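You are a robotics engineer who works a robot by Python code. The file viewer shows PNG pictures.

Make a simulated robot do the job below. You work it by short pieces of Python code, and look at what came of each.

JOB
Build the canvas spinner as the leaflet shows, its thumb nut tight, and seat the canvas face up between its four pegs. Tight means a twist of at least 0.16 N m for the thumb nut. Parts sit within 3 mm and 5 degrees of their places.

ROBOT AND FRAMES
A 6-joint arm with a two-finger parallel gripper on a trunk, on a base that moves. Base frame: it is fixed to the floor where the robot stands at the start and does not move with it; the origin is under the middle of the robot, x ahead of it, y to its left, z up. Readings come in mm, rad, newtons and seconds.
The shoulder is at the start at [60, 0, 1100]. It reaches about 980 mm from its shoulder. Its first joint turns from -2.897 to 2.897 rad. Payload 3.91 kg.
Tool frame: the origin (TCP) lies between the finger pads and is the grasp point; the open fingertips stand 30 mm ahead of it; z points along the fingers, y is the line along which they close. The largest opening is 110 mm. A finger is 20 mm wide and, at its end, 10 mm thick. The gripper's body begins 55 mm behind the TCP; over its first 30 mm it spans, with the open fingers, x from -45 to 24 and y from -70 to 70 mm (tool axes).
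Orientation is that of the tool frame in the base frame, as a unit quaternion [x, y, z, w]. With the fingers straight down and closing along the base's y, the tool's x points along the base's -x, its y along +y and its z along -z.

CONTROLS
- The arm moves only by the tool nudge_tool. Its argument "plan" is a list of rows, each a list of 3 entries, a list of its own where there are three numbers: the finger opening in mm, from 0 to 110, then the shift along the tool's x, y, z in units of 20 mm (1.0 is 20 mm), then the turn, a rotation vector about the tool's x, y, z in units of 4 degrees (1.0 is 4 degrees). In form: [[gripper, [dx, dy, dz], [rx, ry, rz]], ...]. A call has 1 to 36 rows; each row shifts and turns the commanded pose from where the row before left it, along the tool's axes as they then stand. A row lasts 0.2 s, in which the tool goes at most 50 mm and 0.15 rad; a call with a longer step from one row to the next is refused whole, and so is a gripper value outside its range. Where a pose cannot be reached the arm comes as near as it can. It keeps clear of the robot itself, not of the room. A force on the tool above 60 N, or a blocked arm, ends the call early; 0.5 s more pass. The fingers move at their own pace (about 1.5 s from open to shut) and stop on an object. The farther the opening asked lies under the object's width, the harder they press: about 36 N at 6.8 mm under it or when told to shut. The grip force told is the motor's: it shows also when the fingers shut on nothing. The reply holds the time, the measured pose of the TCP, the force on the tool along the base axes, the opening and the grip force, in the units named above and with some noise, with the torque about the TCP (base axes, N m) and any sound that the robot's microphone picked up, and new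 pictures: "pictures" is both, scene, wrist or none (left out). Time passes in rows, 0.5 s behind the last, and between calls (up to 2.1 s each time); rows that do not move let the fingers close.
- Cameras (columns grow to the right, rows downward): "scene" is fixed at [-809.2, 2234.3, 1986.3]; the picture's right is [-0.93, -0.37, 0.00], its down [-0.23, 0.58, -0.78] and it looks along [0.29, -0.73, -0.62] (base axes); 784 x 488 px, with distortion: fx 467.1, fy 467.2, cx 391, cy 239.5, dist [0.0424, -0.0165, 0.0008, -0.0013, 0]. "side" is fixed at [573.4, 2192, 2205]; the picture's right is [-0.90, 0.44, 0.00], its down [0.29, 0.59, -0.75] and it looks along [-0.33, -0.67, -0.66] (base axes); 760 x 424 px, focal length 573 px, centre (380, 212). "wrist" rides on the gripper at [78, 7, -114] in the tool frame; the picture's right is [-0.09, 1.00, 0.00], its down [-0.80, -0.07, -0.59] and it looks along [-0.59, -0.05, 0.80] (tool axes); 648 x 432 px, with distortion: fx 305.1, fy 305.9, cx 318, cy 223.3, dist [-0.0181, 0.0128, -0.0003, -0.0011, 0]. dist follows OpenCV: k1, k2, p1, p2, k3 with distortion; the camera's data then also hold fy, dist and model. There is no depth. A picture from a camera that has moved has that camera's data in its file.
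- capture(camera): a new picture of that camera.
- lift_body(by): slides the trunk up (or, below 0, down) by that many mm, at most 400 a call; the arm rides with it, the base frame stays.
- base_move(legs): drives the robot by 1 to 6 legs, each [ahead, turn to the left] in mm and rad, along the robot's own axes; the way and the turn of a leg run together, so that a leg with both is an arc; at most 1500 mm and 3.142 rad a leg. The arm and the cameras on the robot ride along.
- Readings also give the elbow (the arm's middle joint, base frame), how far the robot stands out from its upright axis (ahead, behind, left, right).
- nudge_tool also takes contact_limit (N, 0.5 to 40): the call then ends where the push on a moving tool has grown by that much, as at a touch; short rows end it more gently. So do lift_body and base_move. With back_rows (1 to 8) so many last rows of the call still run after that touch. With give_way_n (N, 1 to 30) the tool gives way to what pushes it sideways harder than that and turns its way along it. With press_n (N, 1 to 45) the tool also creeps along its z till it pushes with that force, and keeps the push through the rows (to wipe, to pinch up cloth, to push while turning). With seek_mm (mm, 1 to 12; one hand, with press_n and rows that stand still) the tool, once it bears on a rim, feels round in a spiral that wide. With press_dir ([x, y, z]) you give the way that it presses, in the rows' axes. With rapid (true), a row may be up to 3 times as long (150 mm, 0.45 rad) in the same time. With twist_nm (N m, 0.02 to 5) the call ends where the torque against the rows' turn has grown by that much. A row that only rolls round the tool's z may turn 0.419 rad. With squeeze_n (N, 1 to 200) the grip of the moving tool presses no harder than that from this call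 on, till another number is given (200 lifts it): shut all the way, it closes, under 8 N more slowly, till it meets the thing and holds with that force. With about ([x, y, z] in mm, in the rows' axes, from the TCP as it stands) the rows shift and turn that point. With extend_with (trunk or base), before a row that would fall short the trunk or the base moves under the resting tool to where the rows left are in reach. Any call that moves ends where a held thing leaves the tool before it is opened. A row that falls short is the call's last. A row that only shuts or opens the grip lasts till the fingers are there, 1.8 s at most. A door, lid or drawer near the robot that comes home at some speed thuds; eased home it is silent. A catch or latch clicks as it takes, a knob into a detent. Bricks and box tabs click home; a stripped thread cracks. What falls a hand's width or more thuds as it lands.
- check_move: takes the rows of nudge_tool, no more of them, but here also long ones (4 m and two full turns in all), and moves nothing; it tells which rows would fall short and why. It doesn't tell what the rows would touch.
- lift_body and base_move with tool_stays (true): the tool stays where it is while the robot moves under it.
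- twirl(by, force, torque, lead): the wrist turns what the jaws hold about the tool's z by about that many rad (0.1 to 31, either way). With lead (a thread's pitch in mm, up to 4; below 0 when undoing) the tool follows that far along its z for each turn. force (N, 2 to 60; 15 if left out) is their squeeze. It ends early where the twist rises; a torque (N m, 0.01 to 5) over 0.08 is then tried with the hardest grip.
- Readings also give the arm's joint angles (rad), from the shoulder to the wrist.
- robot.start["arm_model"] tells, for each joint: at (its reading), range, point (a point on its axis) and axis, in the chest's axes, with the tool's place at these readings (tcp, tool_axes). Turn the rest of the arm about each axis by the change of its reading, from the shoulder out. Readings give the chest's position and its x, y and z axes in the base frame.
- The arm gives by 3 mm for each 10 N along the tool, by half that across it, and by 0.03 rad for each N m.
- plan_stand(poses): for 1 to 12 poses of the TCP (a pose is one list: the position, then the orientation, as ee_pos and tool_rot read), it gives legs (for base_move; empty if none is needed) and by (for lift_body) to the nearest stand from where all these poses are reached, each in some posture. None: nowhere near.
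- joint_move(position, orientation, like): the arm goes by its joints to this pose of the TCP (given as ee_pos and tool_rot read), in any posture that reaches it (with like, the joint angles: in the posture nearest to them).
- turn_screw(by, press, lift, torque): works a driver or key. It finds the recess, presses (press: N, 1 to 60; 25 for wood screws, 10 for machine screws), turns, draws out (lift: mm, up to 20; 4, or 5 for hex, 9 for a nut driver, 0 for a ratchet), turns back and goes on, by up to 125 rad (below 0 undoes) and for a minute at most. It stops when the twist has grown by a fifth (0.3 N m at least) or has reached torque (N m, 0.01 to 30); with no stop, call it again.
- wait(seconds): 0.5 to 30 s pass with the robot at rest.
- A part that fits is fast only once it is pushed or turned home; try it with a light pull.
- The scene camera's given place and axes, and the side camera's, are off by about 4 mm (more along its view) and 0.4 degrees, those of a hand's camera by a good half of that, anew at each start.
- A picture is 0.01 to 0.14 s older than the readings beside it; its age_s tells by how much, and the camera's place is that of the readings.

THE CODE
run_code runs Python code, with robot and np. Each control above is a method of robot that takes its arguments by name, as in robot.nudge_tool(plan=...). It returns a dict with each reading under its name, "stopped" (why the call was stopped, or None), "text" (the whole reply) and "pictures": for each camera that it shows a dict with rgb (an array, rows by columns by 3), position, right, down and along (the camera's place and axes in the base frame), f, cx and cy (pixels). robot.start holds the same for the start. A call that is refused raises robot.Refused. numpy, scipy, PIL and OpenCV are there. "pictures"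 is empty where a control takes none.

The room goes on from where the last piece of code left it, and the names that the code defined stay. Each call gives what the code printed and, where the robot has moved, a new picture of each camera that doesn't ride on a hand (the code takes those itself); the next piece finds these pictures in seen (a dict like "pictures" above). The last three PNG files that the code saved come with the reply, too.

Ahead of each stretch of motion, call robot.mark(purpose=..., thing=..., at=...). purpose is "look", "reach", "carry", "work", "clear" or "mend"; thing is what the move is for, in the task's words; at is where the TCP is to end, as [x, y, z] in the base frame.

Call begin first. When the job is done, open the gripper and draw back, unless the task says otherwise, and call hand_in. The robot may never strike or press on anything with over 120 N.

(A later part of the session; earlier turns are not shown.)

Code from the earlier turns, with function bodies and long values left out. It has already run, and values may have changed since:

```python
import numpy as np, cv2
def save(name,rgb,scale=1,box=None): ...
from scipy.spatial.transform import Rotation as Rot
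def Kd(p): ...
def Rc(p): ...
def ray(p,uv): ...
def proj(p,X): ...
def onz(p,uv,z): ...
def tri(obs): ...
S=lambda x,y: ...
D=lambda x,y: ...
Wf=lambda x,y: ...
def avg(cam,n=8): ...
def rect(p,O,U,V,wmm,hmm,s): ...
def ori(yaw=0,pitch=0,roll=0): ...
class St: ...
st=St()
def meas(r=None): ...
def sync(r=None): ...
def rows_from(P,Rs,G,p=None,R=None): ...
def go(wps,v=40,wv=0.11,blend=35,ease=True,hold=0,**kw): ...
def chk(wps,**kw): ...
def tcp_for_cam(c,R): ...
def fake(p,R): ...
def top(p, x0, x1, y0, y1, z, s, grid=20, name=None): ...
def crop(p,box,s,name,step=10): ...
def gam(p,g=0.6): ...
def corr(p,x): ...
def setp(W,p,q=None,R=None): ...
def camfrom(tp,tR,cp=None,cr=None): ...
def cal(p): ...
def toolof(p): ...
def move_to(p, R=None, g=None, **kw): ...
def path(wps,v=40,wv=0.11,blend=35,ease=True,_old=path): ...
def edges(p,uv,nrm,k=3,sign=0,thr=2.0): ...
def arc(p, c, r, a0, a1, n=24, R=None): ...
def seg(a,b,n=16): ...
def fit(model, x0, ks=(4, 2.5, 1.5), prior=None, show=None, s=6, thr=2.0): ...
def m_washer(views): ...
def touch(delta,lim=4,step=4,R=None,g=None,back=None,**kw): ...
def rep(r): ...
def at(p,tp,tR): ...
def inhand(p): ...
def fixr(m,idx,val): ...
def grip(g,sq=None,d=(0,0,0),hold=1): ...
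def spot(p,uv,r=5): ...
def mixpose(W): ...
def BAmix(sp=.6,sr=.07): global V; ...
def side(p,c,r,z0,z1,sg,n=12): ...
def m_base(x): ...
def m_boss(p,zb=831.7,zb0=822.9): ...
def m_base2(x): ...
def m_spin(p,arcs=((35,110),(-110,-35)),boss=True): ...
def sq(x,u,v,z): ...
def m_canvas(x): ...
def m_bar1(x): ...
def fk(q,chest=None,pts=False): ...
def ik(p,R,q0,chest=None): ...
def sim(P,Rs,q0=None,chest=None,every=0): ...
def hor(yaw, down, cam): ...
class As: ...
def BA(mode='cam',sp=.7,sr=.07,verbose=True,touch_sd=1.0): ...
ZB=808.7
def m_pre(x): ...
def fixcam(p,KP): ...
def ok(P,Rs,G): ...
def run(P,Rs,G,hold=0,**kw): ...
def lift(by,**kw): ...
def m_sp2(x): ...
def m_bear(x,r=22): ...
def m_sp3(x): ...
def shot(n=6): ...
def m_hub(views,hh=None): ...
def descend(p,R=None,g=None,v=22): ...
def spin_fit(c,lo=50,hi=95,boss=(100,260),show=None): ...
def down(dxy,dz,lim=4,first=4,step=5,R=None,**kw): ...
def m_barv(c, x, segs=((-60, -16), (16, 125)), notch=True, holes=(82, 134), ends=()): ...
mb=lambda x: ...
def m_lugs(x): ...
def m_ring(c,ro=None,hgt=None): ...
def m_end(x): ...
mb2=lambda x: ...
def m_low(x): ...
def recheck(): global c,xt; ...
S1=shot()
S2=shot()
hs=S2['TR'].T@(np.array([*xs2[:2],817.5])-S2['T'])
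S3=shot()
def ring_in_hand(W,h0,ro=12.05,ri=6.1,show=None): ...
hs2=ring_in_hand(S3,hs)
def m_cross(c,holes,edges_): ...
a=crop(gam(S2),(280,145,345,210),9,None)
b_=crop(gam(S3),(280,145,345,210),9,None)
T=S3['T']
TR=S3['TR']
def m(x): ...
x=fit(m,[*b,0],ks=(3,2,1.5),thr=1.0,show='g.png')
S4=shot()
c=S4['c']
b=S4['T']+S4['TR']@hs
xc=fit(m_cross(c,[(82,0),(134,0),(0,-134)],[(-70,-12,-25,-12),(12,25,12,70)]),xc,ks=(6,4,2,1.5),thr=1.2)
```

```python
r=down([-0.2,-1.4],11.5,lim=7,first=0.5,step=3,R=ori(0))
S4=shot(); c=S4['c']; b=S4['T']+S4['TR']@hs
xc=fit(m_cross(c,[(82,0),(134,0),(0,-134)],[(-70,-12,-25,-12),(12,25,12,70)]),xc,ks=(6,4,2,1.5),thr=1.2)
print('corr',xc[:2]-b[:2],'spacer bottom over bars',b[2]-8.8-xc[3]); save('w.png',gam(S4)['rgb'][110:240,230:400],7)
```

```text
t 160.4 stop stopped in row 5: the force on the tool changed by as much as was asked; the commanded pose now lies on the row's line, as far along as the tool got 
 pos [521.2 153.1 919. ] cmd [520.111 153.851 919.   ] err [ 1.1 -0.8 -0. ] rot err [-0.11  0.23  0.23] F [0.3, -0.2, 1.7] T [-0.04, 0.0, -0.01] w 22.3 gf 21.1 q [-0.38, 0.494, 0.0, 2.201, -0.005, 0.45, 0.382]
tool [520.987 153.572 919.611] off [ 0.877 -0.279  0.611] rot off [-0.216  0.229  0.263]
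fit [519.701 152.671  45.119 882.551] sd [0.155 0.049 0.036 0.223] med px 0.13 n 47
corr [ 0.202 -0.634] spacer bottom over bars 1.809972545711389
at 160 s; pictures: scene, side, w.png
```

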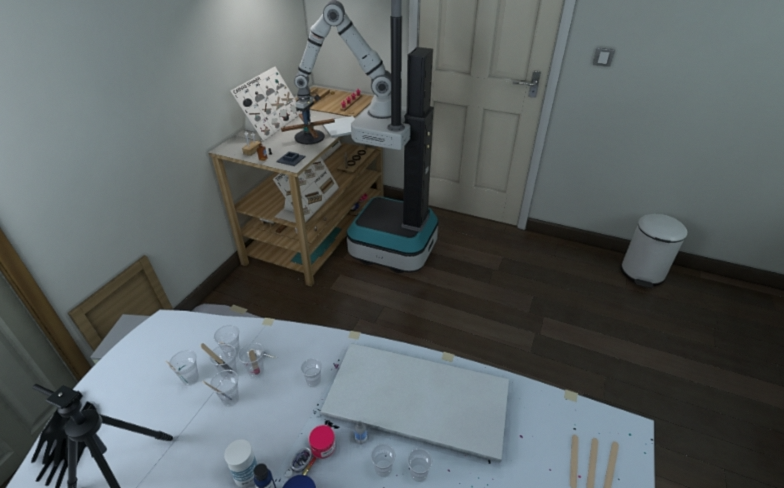

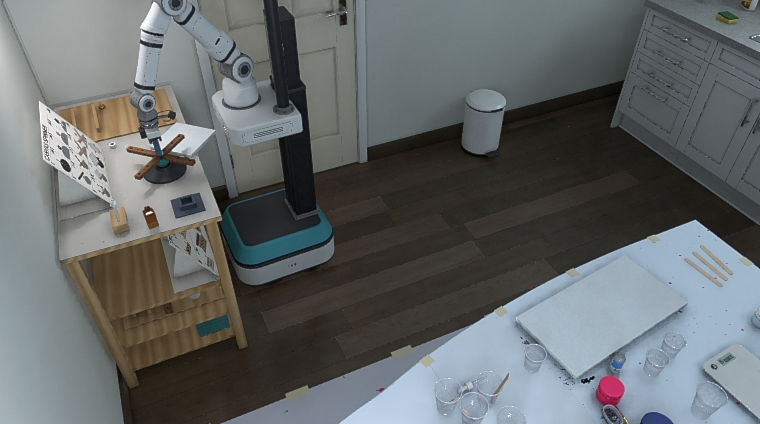

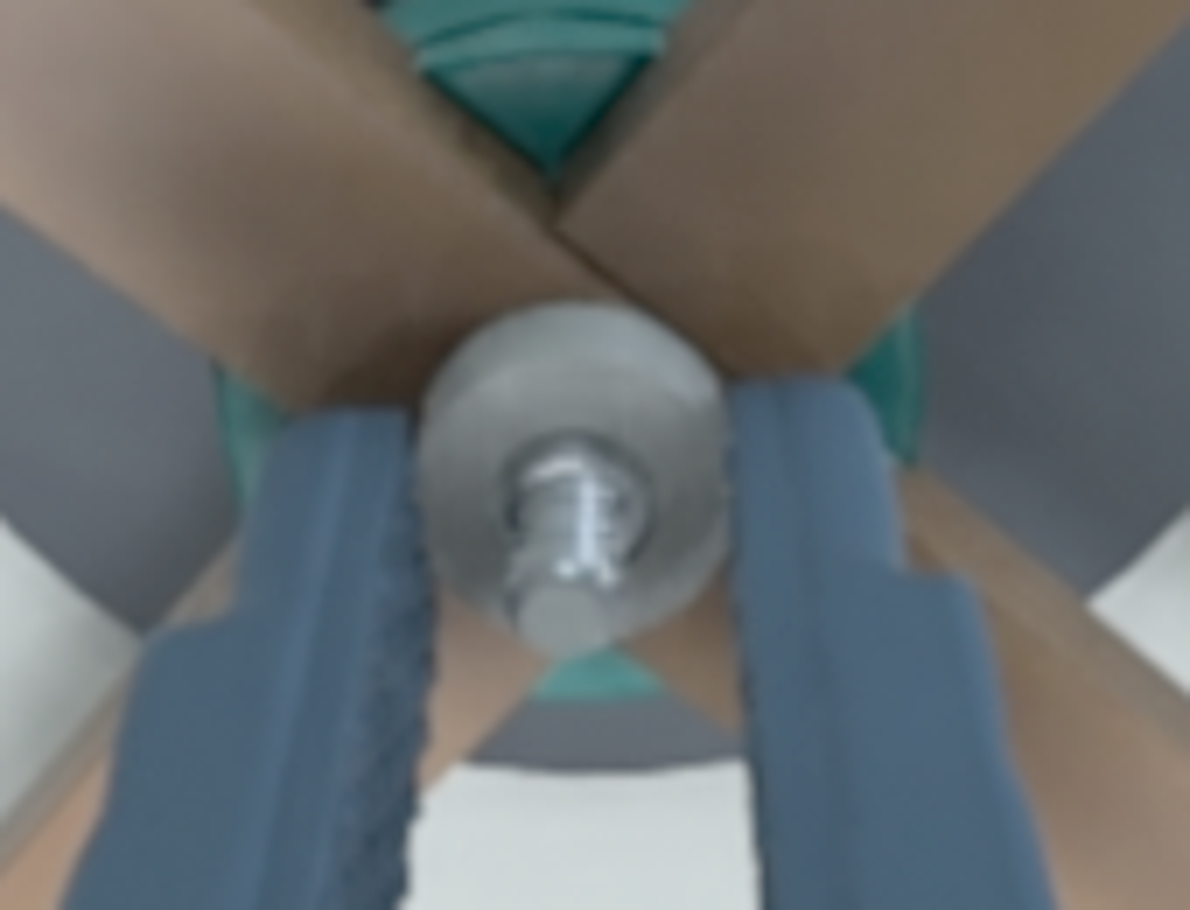

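```python
robot.mark(purpose="clear",thing="spacer",at=[521,153,960])
r=grip(44,hold=2)
S5=shot(3); save('g.png',gam(S5)['rgb'][110:240,230:400],5)
robot.mark(purpose="reach",thing="thumb nut",at=[687,-455,841.5])
r=go([([521,153.5,972],ori(0),44),([665,-380,950],ori(0),44),([686,-455,886],ori(0),44)],v=44,hold=1)
N1=shot(); save('w.png',gam(N1)['rgb'],2); crop(gam(N1),(270,110,350,190),10,'n.png');
```

```text
t 161.3 stop None 
 pos [521.2 155.9 919. ] cmd [520.987 153.572 919.611] err [ 0.2  2.3 -0.6] rot err [ 0.1   0.   -0.03] F [0.1, 0.0, -0.4] T [0.03, 0.0, -0.02] w 44.5 gf 0.1 q [-0.384, 0.496, 0.0, 2.201, -0.003, 0.45, 0.384]
   {'mean force': [0.23, -0.02, -0.14]}
tool [520.651 155.443 920.303] off [-0.336  1.871  0.692] rot off [ 0.038 -0.045 -0.035]
t 165.8 stop None 
 pos [ 682.5 -461.   886.8] cmd [ 686. -455.  886.] err [-3.5 -6.   0.8] rot err [ 0.23 -0.11 -0.34] F [0.4, 0.0, -1.3] T [-0.01, -0.01, -0.01] w 44.5 gf 0.0 q [0.7, 1.129, 0.0, 0.969, 0.005, 1.044, -0.698]
tool [ 682.559 -461.038  886.726] off [-3.441 -6.038  0.726] rot off [ 0.18  -0.122 -0.304]
at 166 s; pictures: scene, side, g.png, w.png, n.png
```

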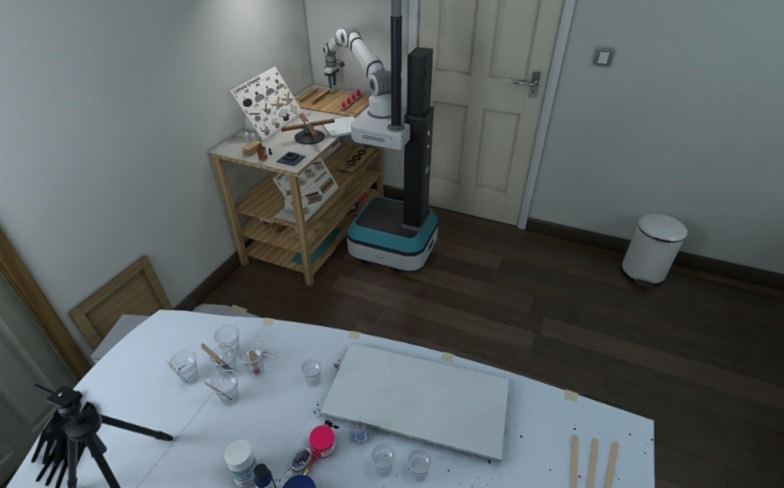

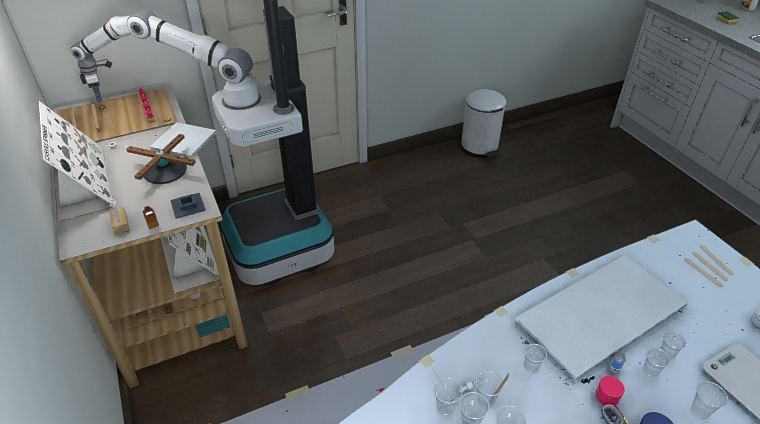

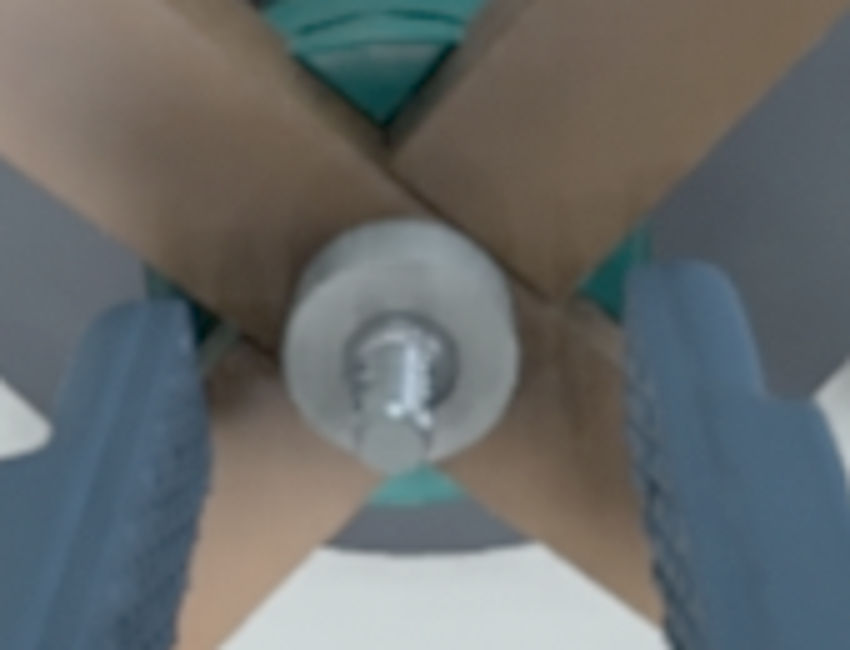

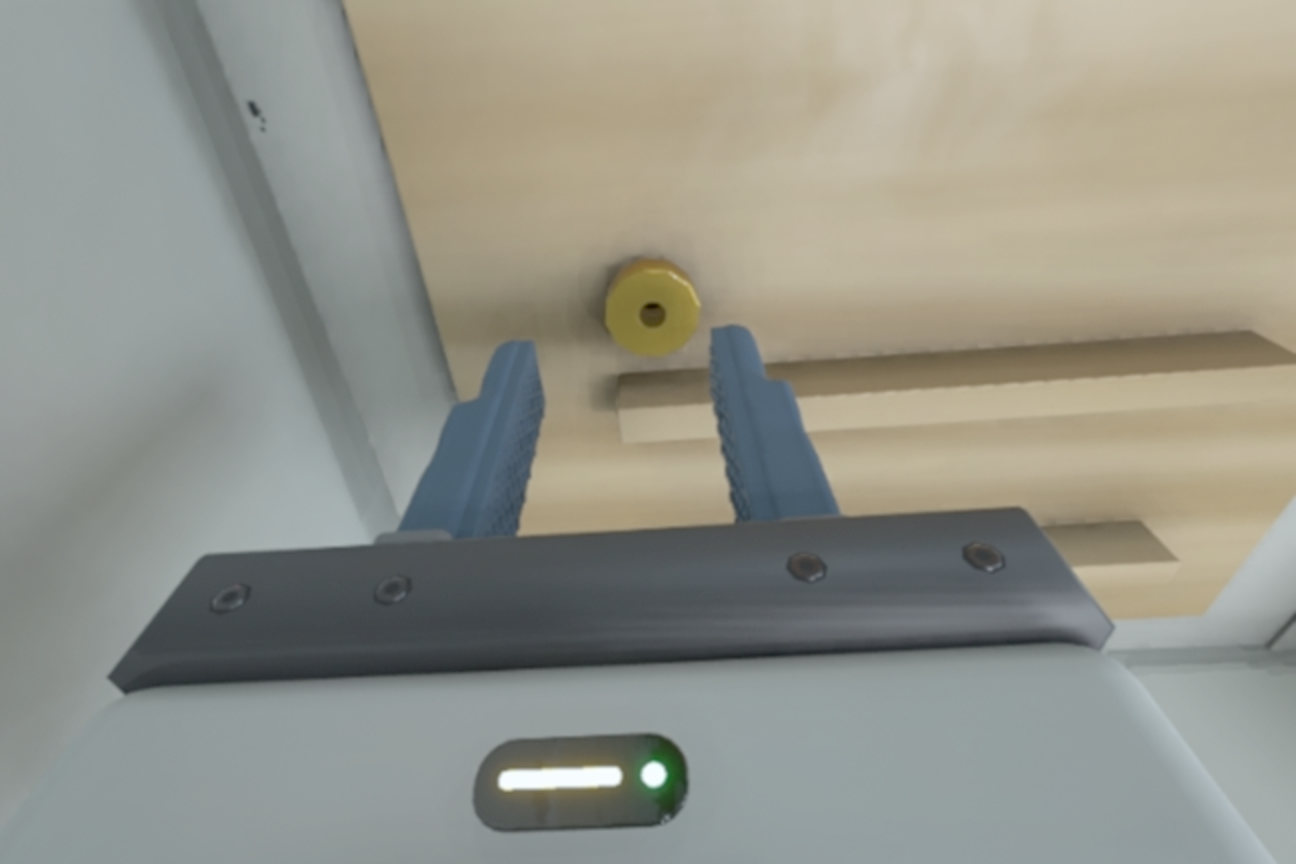

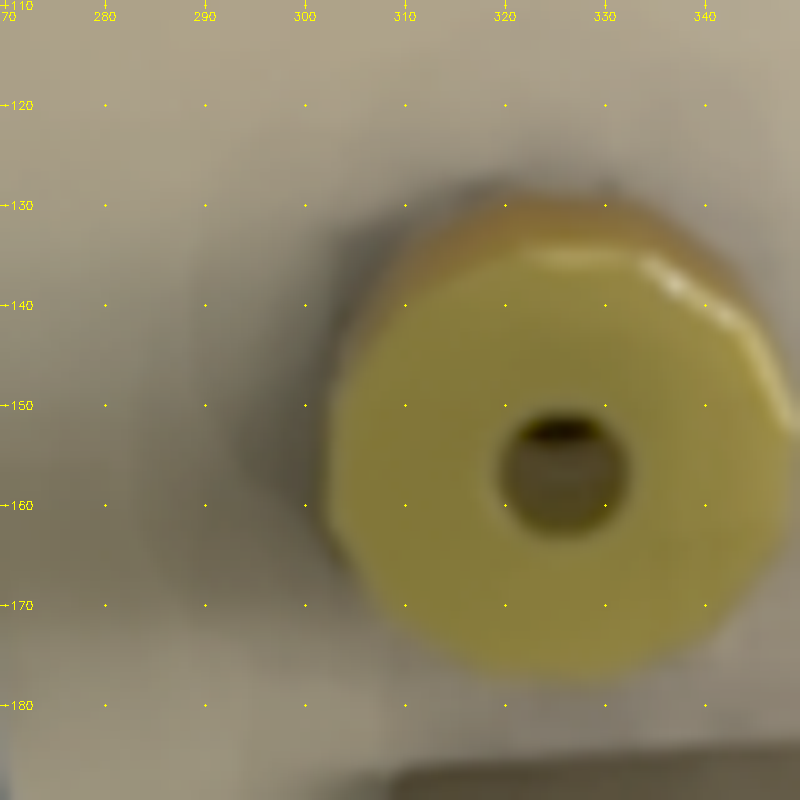

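```python
def poly(cx,cy,z,ap,ang,ks,n=12):
    o=[]
    for k in ks:
        a=np.radians(ang+360/n*k); nn=np.array([np.cos(a),np.sin(a),0]); t=np.array([-nn[1],nn[0],0]); h=ap*np.tan(np.pi/n)*.7
        m=np.array([cx,cy,z])+ap*nn; o.append(seg(m-h*t,m+h*t,5))
    return o
c=N1['c']
p0=onz(c,np.array([326,156.8]),820); print(p0)
def mn(x):
    o=[(c,arc(c,[x[0],x[1],ZB+x[2]],x[3],-180,180,20))]
    o+=[(c,s) for s in poly(x[0],x[1],ZB+x[2],x[4],x[5],[0,1,2,3,9,10,11])]
    o+=[(c,s) for s in poly(x[0],x[1],ZB,x[4],x[5],[5,6,7])]
    o+=[(c,arc(c,[x[0],x[1],ZB],x[3],-35,35,8))]
    return o
xn=fit(mn,[p0[0],p0[1],11,4.1,14.5,0],ks=(3,2,1.5),thr=0.8,show='f.png')
top(gam(N1)|{k:c[k] for k in c if k!='rgb'},665,712,-478,-432,ZB+xn[2],16,5,'g.png');
```

```text
[ 686.34  -452.938  820.   ]
fit [ 685.944 -453.07    12.661    4.117   14.469   -7.884] sd [0.12  0.045 0.316 0.049 0.071 1.226] med px 0.2 n 74
at 166 s; pictures: f.png, g.png
```

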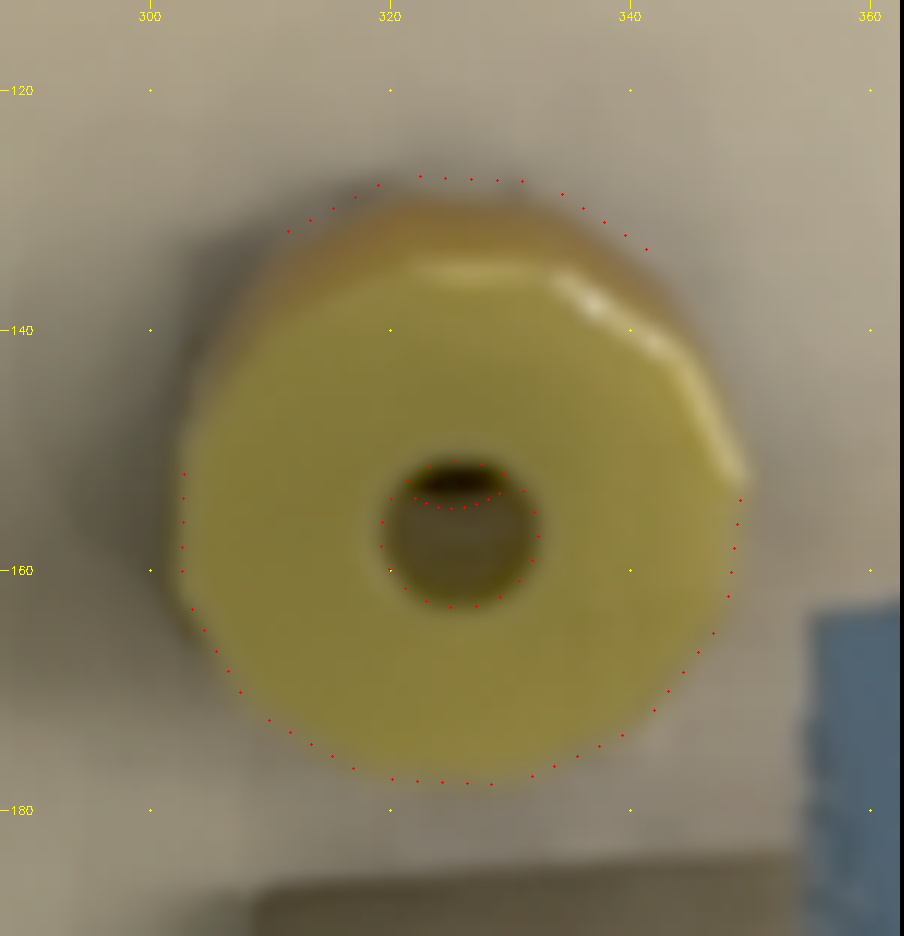

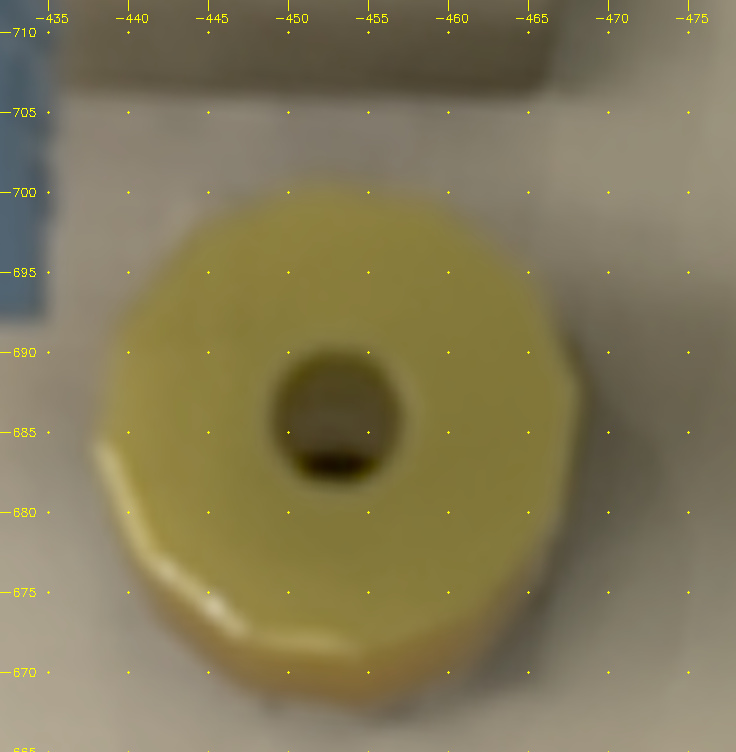

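```python
im=gam(S1)['rgb'][300:432,540:648][::-1,::-1].copy(); save('f.png',im,8)
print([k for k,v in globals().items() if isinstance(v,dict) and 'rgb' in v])
import glob; print(glob.glob('*.png'))
```

```text
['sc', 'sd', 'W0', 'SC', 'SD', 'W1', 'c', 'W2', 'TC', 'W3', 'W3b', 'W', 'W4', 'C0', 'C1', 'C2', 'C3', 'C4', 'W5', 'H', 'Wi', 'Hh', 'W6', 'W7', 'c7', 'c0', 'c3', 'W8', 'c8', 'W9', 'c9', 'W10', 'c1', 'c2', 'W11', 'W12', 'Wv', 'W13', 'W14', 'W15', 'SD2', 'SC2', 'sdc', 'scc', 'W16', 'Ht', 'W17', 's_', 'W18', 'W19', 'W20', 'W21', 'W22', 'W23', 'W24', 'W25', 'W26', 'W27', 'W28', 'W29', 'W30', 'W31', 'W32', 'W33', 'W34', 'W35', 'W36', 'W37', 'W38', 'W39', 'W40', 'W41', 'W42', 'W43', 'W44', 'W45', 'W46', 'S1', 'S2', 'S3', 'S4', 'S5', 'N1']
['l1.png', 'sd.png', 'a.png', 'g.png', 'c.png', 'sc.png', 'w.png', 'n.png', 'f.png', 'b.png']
at 166 s; pictures: f.png
```

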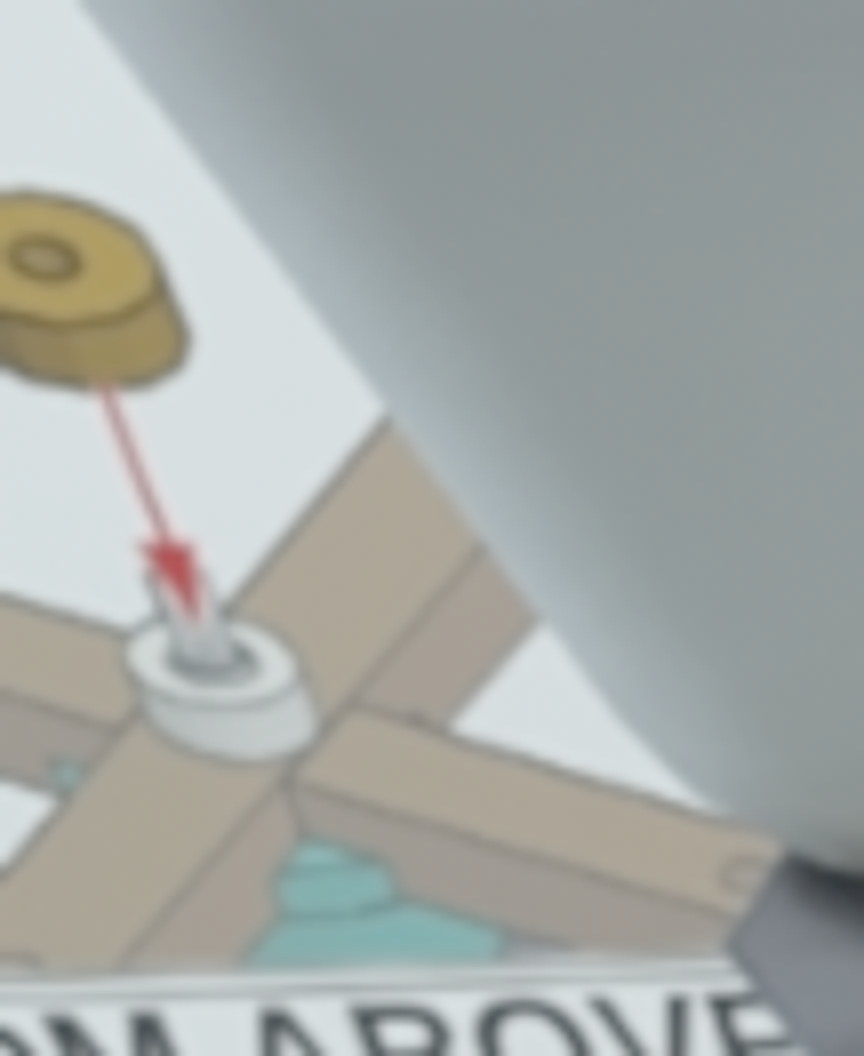

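```python
r=go([([685.6,-453.3,866],ori(-8),44),([685.6,-453.3,842],ori(-8),44)],v=20,blend=10,hold=1)
N2=shot(); c=N2['c']
def mn2(c):
    def m(x):
        o=[(c,arc(c,[x[0],x[1],x[2]],4.12,-180,180,20))]
        o+=[(c,s) for s in poly(x[0],x[1],x[2],14.47,x[3],[0,1,2,3,9,10,11])]
        return o
    return m
xn2=fit(mn2(c),[xn[0],xn[1],821.4,-8],ks=(7,5,3,2,1.5),thr=0.8,show='f.png')
print('nut top in tool',N2['TR'].T@(xn2[:3]-N2['T']))
save('w.png',gam(N2)['rgb'][100:260,220:420],6)
```

```text
t 167.2 stop None 
 pos [ 686.4 -451.1  842.1] cmd [ 685.6 -453.3  842. ] err [0.8 2.2 0.1] rot err [ 0.11 -0.12  0.2 ] F [-0.8, 0.8, 0.2] T [0.0, -0.03, 0.02] w 44.5 gf 0.0 q [0.684, 1.189, 0.0, 0.979, 0.003, 0.974, -0.55]
tool [ 686.708 -451.237  842.134] off [1.108 2.063 0.134] rot off [ 0.06  -0.131  0.112]
fit [ 684.924 -453.711  824.22    -8.938] sd [0.219 0.068 0.332 0.894] med px 0.08 n 55
nut top in tool [ 1.466 -2.72  17.908]
at 167 s; pictures: scene, side, f.png, w.png
```

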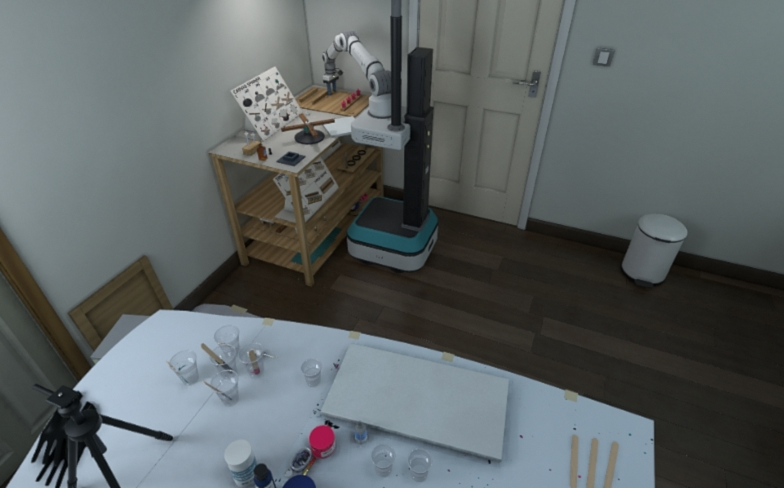

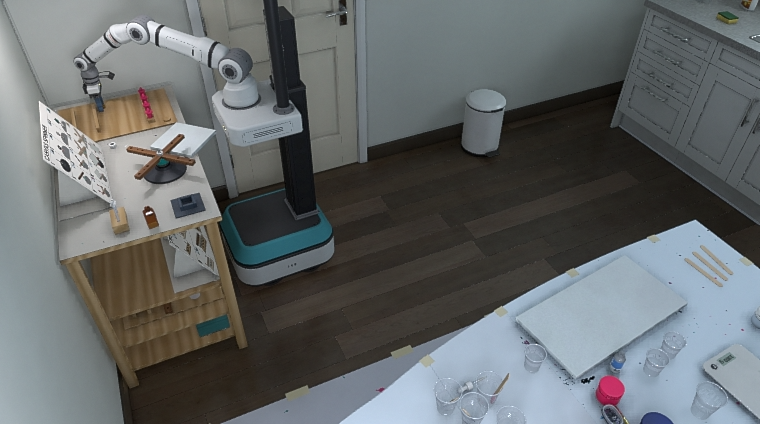

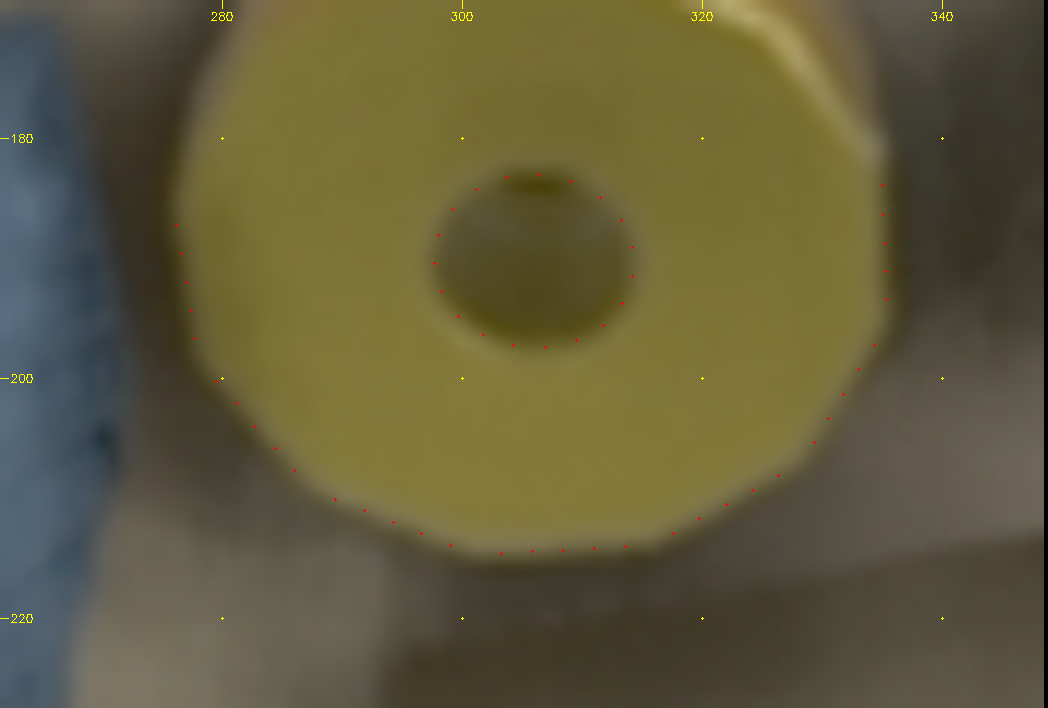

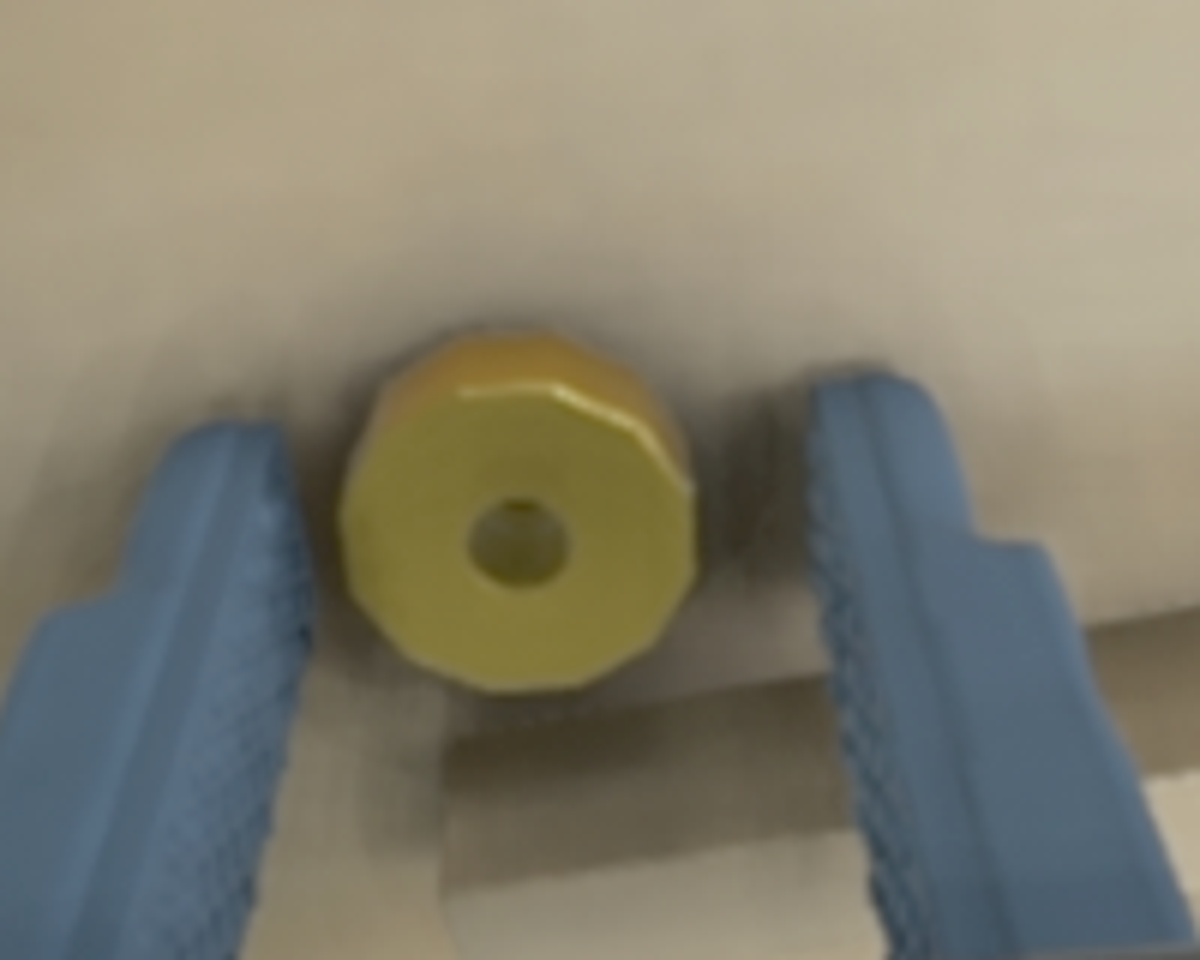

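```python
def mj(x):
    o=[]
    for c,d in ((N1['c'],x[7:9]),(N2['c'],[0,0])):
        X=x[0]+d[0];Y=x[1]+d[1]
        o+=[(c,arc(c,[X,Y,x[2]],x[4],-180,180,20))]
        o+=[(c,s) for s in poly(X,Y,x[2],x[5],x[3],[0,1,2,3,9,10,11])]
        o+=[(c,arc(c,[X,Y,x[6]],x[4],-25,25,6))]
    return o
xj=fit(mj,[685.4,-453.7,823,-8.5,4.1,14.4,ZB,0,0.5],ks=(2,1.5,1.5),thr=0.8,prior=[9,9,9,9,9,9,9,.7,.7],show='f.png')
print(N2['TR'].T@(xj[:3]-N2['T']), 'height',xj[2]-xj[6])
```

```text
fit [ 682.54  -452.988  828.463   -8.958    4.019   13.981  814.057    0.078    0.017] sd [0.972 0.293 1.694 0.7   0.056 0.171 1.908 0.229 0.283] med px 0.09 n 125
[ 3.917 -2.325 13.66 ] height 14.406146599226759
at 167 s; pictures: f.png
```

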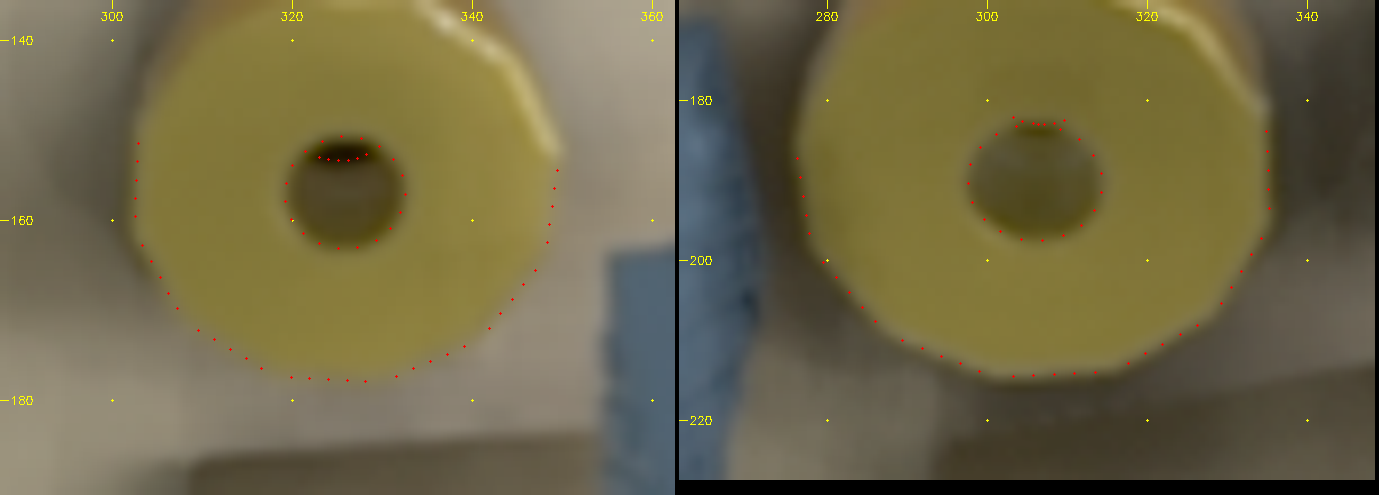

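```python
d=N2['TR']@np.array([0.9,-2.0,0])
r=grip(0,sq=20,d=d,hold=3)
N3=shot(); c=N3['c']
b=N3['T']+N3['TR']@np.array([0,0,18.3])
xn3=fit(mn2(c),[b[0],b[1],b[2],-8],ks=(7,5,3,2,1.5),thr=0.8,show='f.png')
hn=N3['TR'].T@(xn3[:3]-N3['T']); print('nut top in tool',hn)
```

```text
t 168.5 stop None 
 pos [ 685.5 -452.4  841.2] cmd [ 685.542 -453.094  842.13 ] err [-0.   0.7 -0.9] rot err [0.05 0.01 0.09] F [-0.2, -0.7, -0.4] T [0.0, 0.01, 0.02] w 28.5 gf 17.2 q [0.688, 1.189, 0.0, 0.977, 0.003, 0.976, -0.552]
   {'mean force': [0.13, 0.13, 0.22]}
tool [ 685.641 -452.404  841.742] off [ 0.099  0.691 -0.388] rot off [-0.003  0.043 -0.013]
fit [ 685.698 -452.534  823.737  -10.928] sd [0.253 0.075 0.383 1.101] med px 0.12 n 55
nut top in tool [-0.05  -0.142 18.005]
at 168 s; pictures: scene, side, f.png
```

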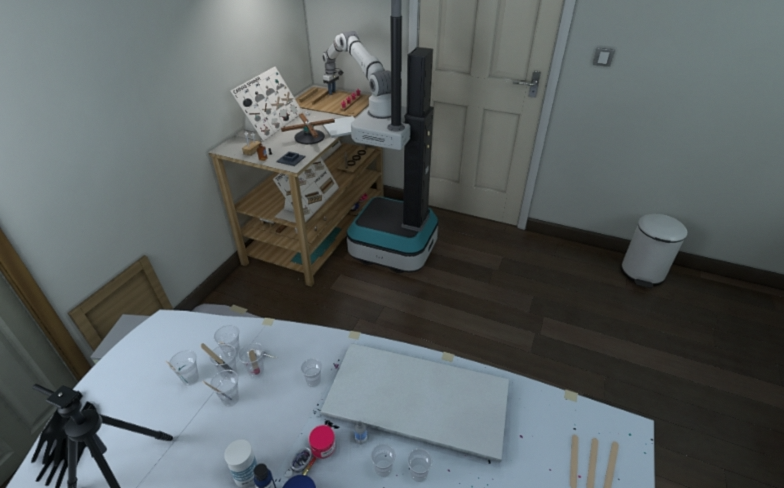

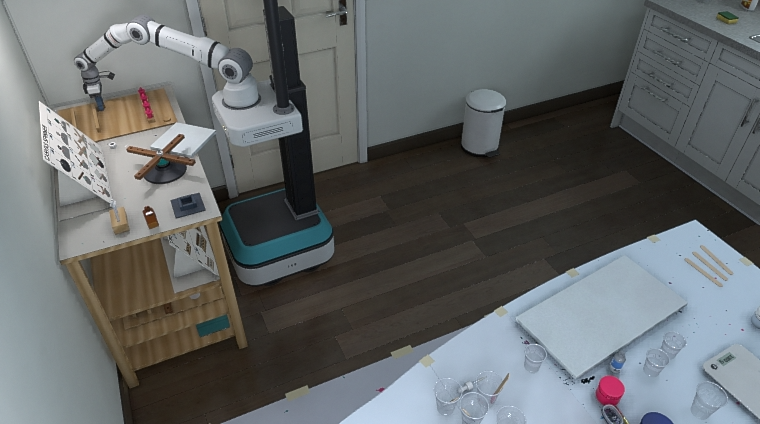

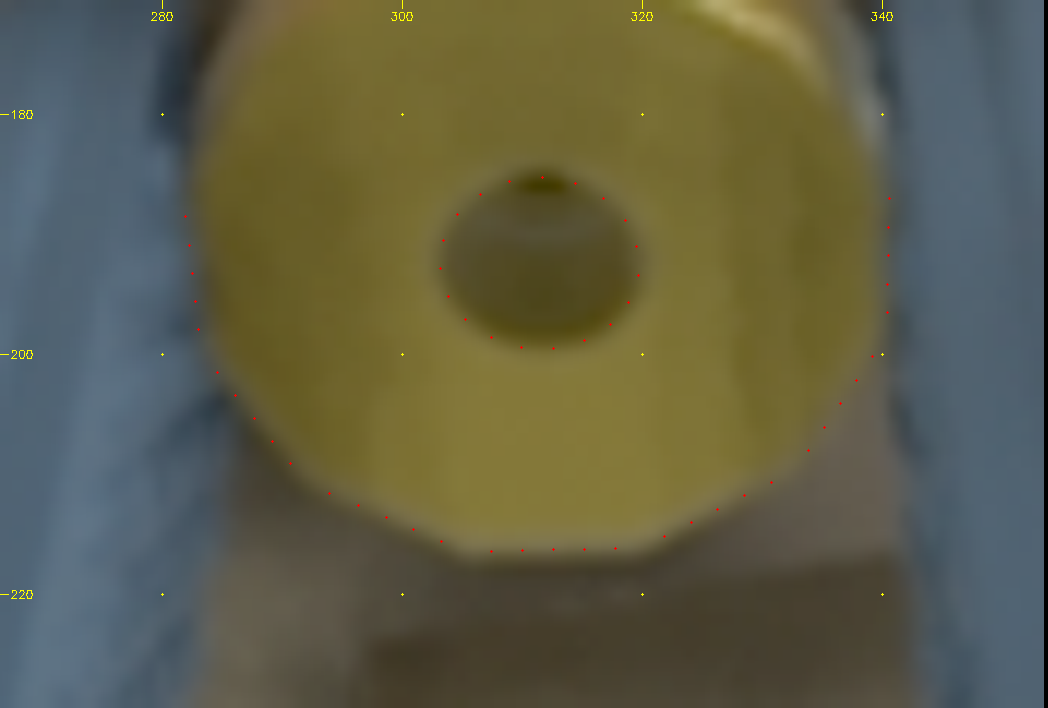

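```python
robot.mark(purpose="carry",thing="thumb nut",at=[519.5,153,940])
r=go([([685,-450,900],ori(-8),0),([630,-250,975],ori(-4),0),([519.3,153,980],ori(0),0),([519.3,153,952],ori(0),0)],v=44,blend=30,hold=1)
N4=shot(); c=N4['c']; save('w.png',gam(N4)['rgb'][20:280,160:480],4)
b=N4['T']+N4['TR']@hn
xc=fit(m_cross(c,[(-82,0),(0,82),(82,0),(134,0),(0,-134)],[(-100,-12,-20,-12),(12,25,12,90)]),[519,153.1,45.1,883.1],ks=(6,4,2,1.5),thr=1.2)
print('corr',xc[:2]-b[:2],'nut top over bars',b[2]-xc[3])
# thread, unrolled from an earlier picture
c5=S5['c']; crop(gam(S5),(290,165,330,210),22,'f.png',step=5)
for z in (892.3,896,900,904,908.3): print(z,proj(c5,np.array([[519.5-4,152.8,z]])))
```

```text
t 172.7 stop None 
 pos [522.6 151.8 946.7] cmd [519.3 153.  952. ] err [ 3.3 -1.2 -5.3] rot err [-0.23  0.23 -0.23] F [-0.1, -1.4, 0.0] T [0.0, -0.01, 0.01] w 28.4 gf 17.4 q [-0.374, 0.433, 0.0, 2.194, -0.003, 0.518, 0.382]
tool [522.371 151.785 947.651] off [ 3.071 -1.215 -4.349] rot off [-0.22   0.187 -0.224]
fit [518.76  153.112  45.148 883.869] sd [0.072 0.05  0.036 0.124] med px 0.37 n 85
corr [-3.602  1.539] nut top over bars 45.77803336431293
892.3 [[306.261 174.303]]
896 [[306.01  177.703]]
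900 [[305.727 181.529]]
904 [[305.432 185.523]]
908.3 [[305.099 190.016]]
at 173 s; pictures: scene, side, w.png, f.png
```

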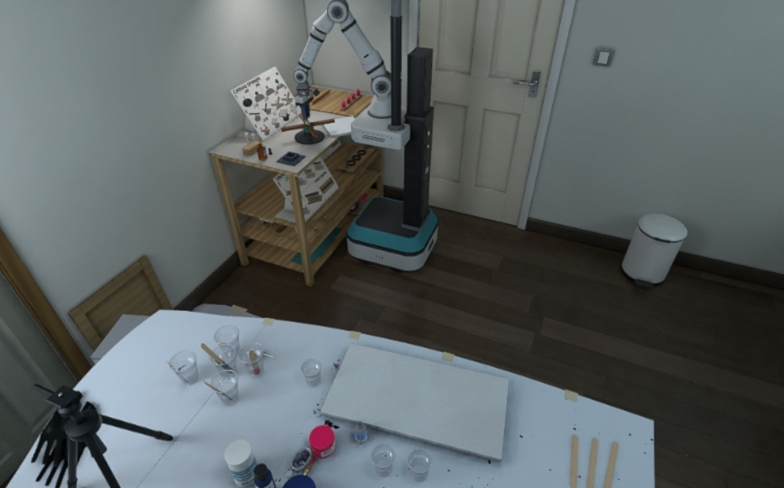

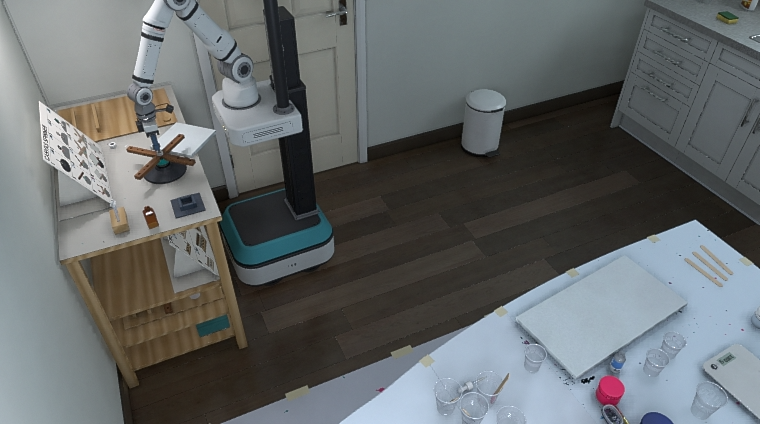

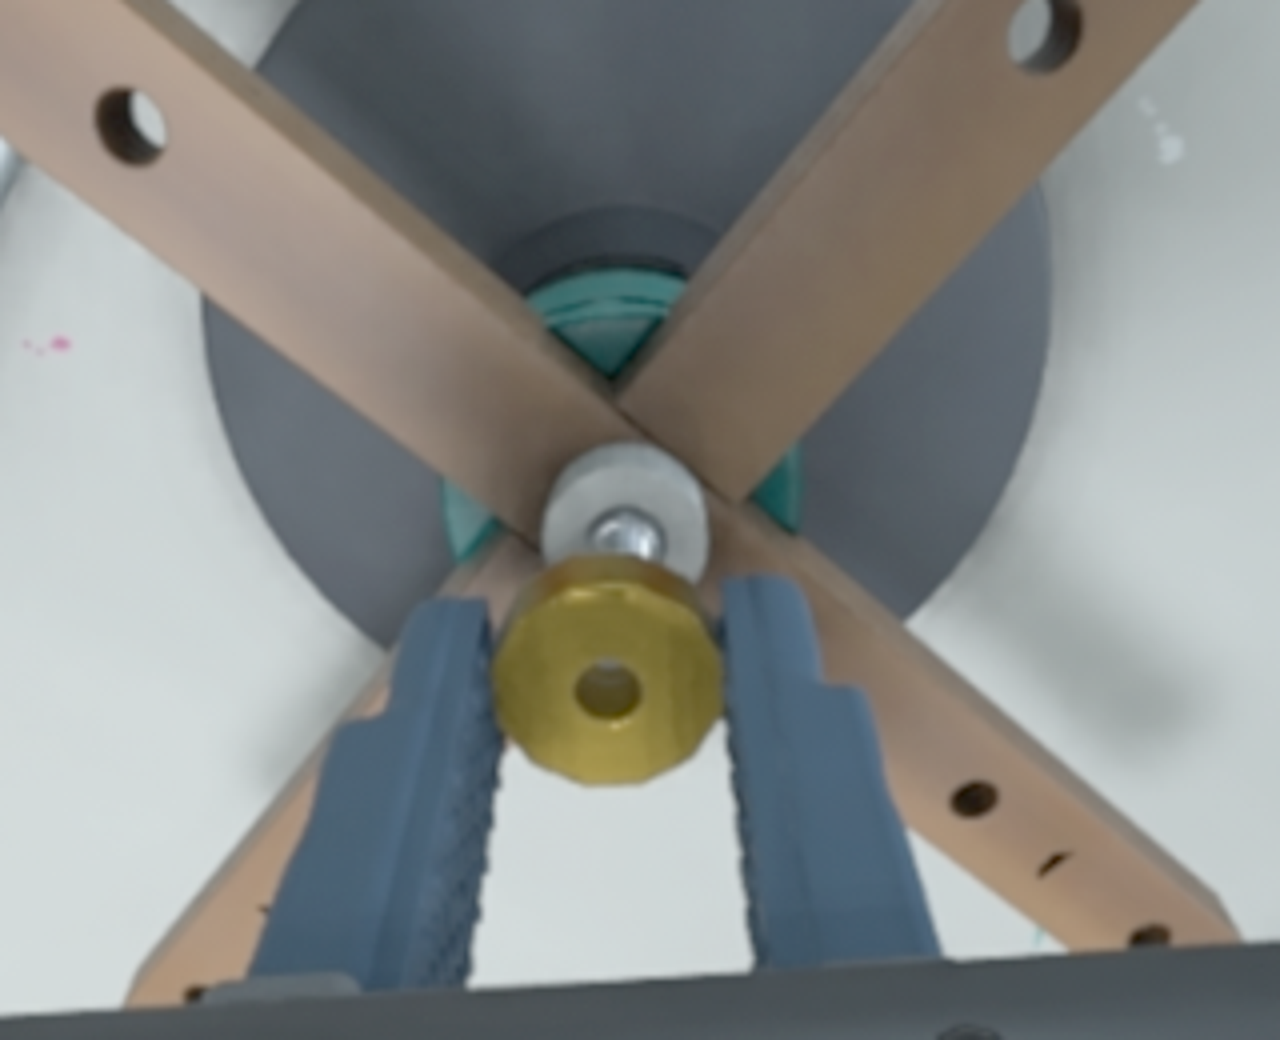

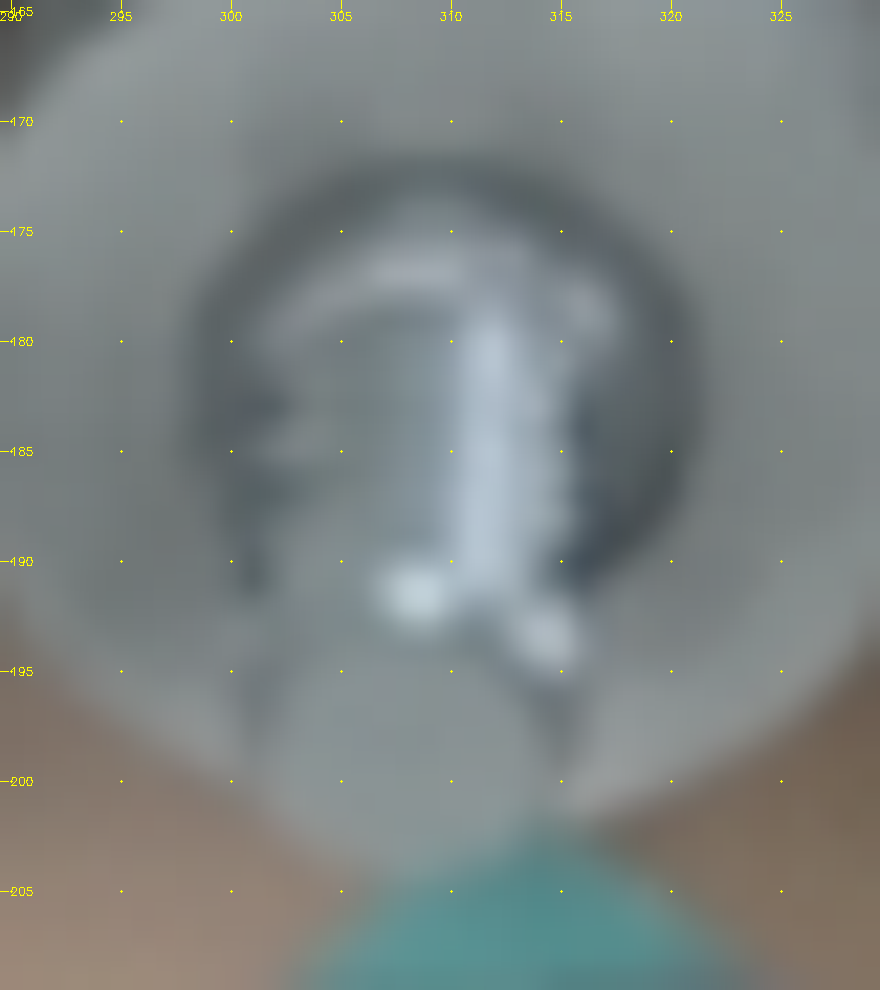

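```python
def spin_now(W,h,show=None):
    global xc
    c=W['c']; b=W['T']+W['TR']@h
    xc=fit(m_cross(c,[(-82,0),(0,82),(82,0),(0,-134)],[(-90,-12,-25,-12),(12,25,12,80)]),xc,ks=(6,4,2,1.5),thr=1.2)
    xs=fit(lambda y:[(c,arc(c,[y[0],y[1],xc[3]+9],12.04,105,255,20))],xc[:2],ks=(3,2,1.5),thr=1.2,show=show)
    print('corr cross',xc[:2]-b[:2],'corr spacer',xs-b[:2],'top over bars',b[2]-xc[3])
r=run([st.p+[-1.7,0.6,-1],st.p+[-3.2,1.2,-2]],[ori(0)]*2,[0,0],hold=1)
N5=shot(); spin_now(N5,hn,'f.png')
```

```text
t 173.4 stop None 
 pos [517.5 154.5 945.7] cmd [519.171 152.985 945.651] err [-1.7  1.5  0. ] rot err [ 0.   -0.46  0.34] F [-1.2, 0.5, -1.4] T [-0.01, -0.02, -0.01] w 28.4 gf 16.9 q [-0.384, 0.426, 0.0, 2.21, -0.003, 0.501, 0.382]
tool [517.699 154.414 946.948] off [-1.472  1.429  1.296] rot off [-0.031 -0.344  0.272]
fit [518.554 153.252  45.128 883.576] sd [0.06  0.055 0.038 0.115] med px 0.22 n 74
fit [519.122 153.671] sd [0.08  0.125] med px 0.21 n 17
corr cross [ 0.696 -1.011] corr spacer [ 1.264 -0.591] top over bars 45.367571147377475
at 173 s; pictures: scene, side, f.png
```

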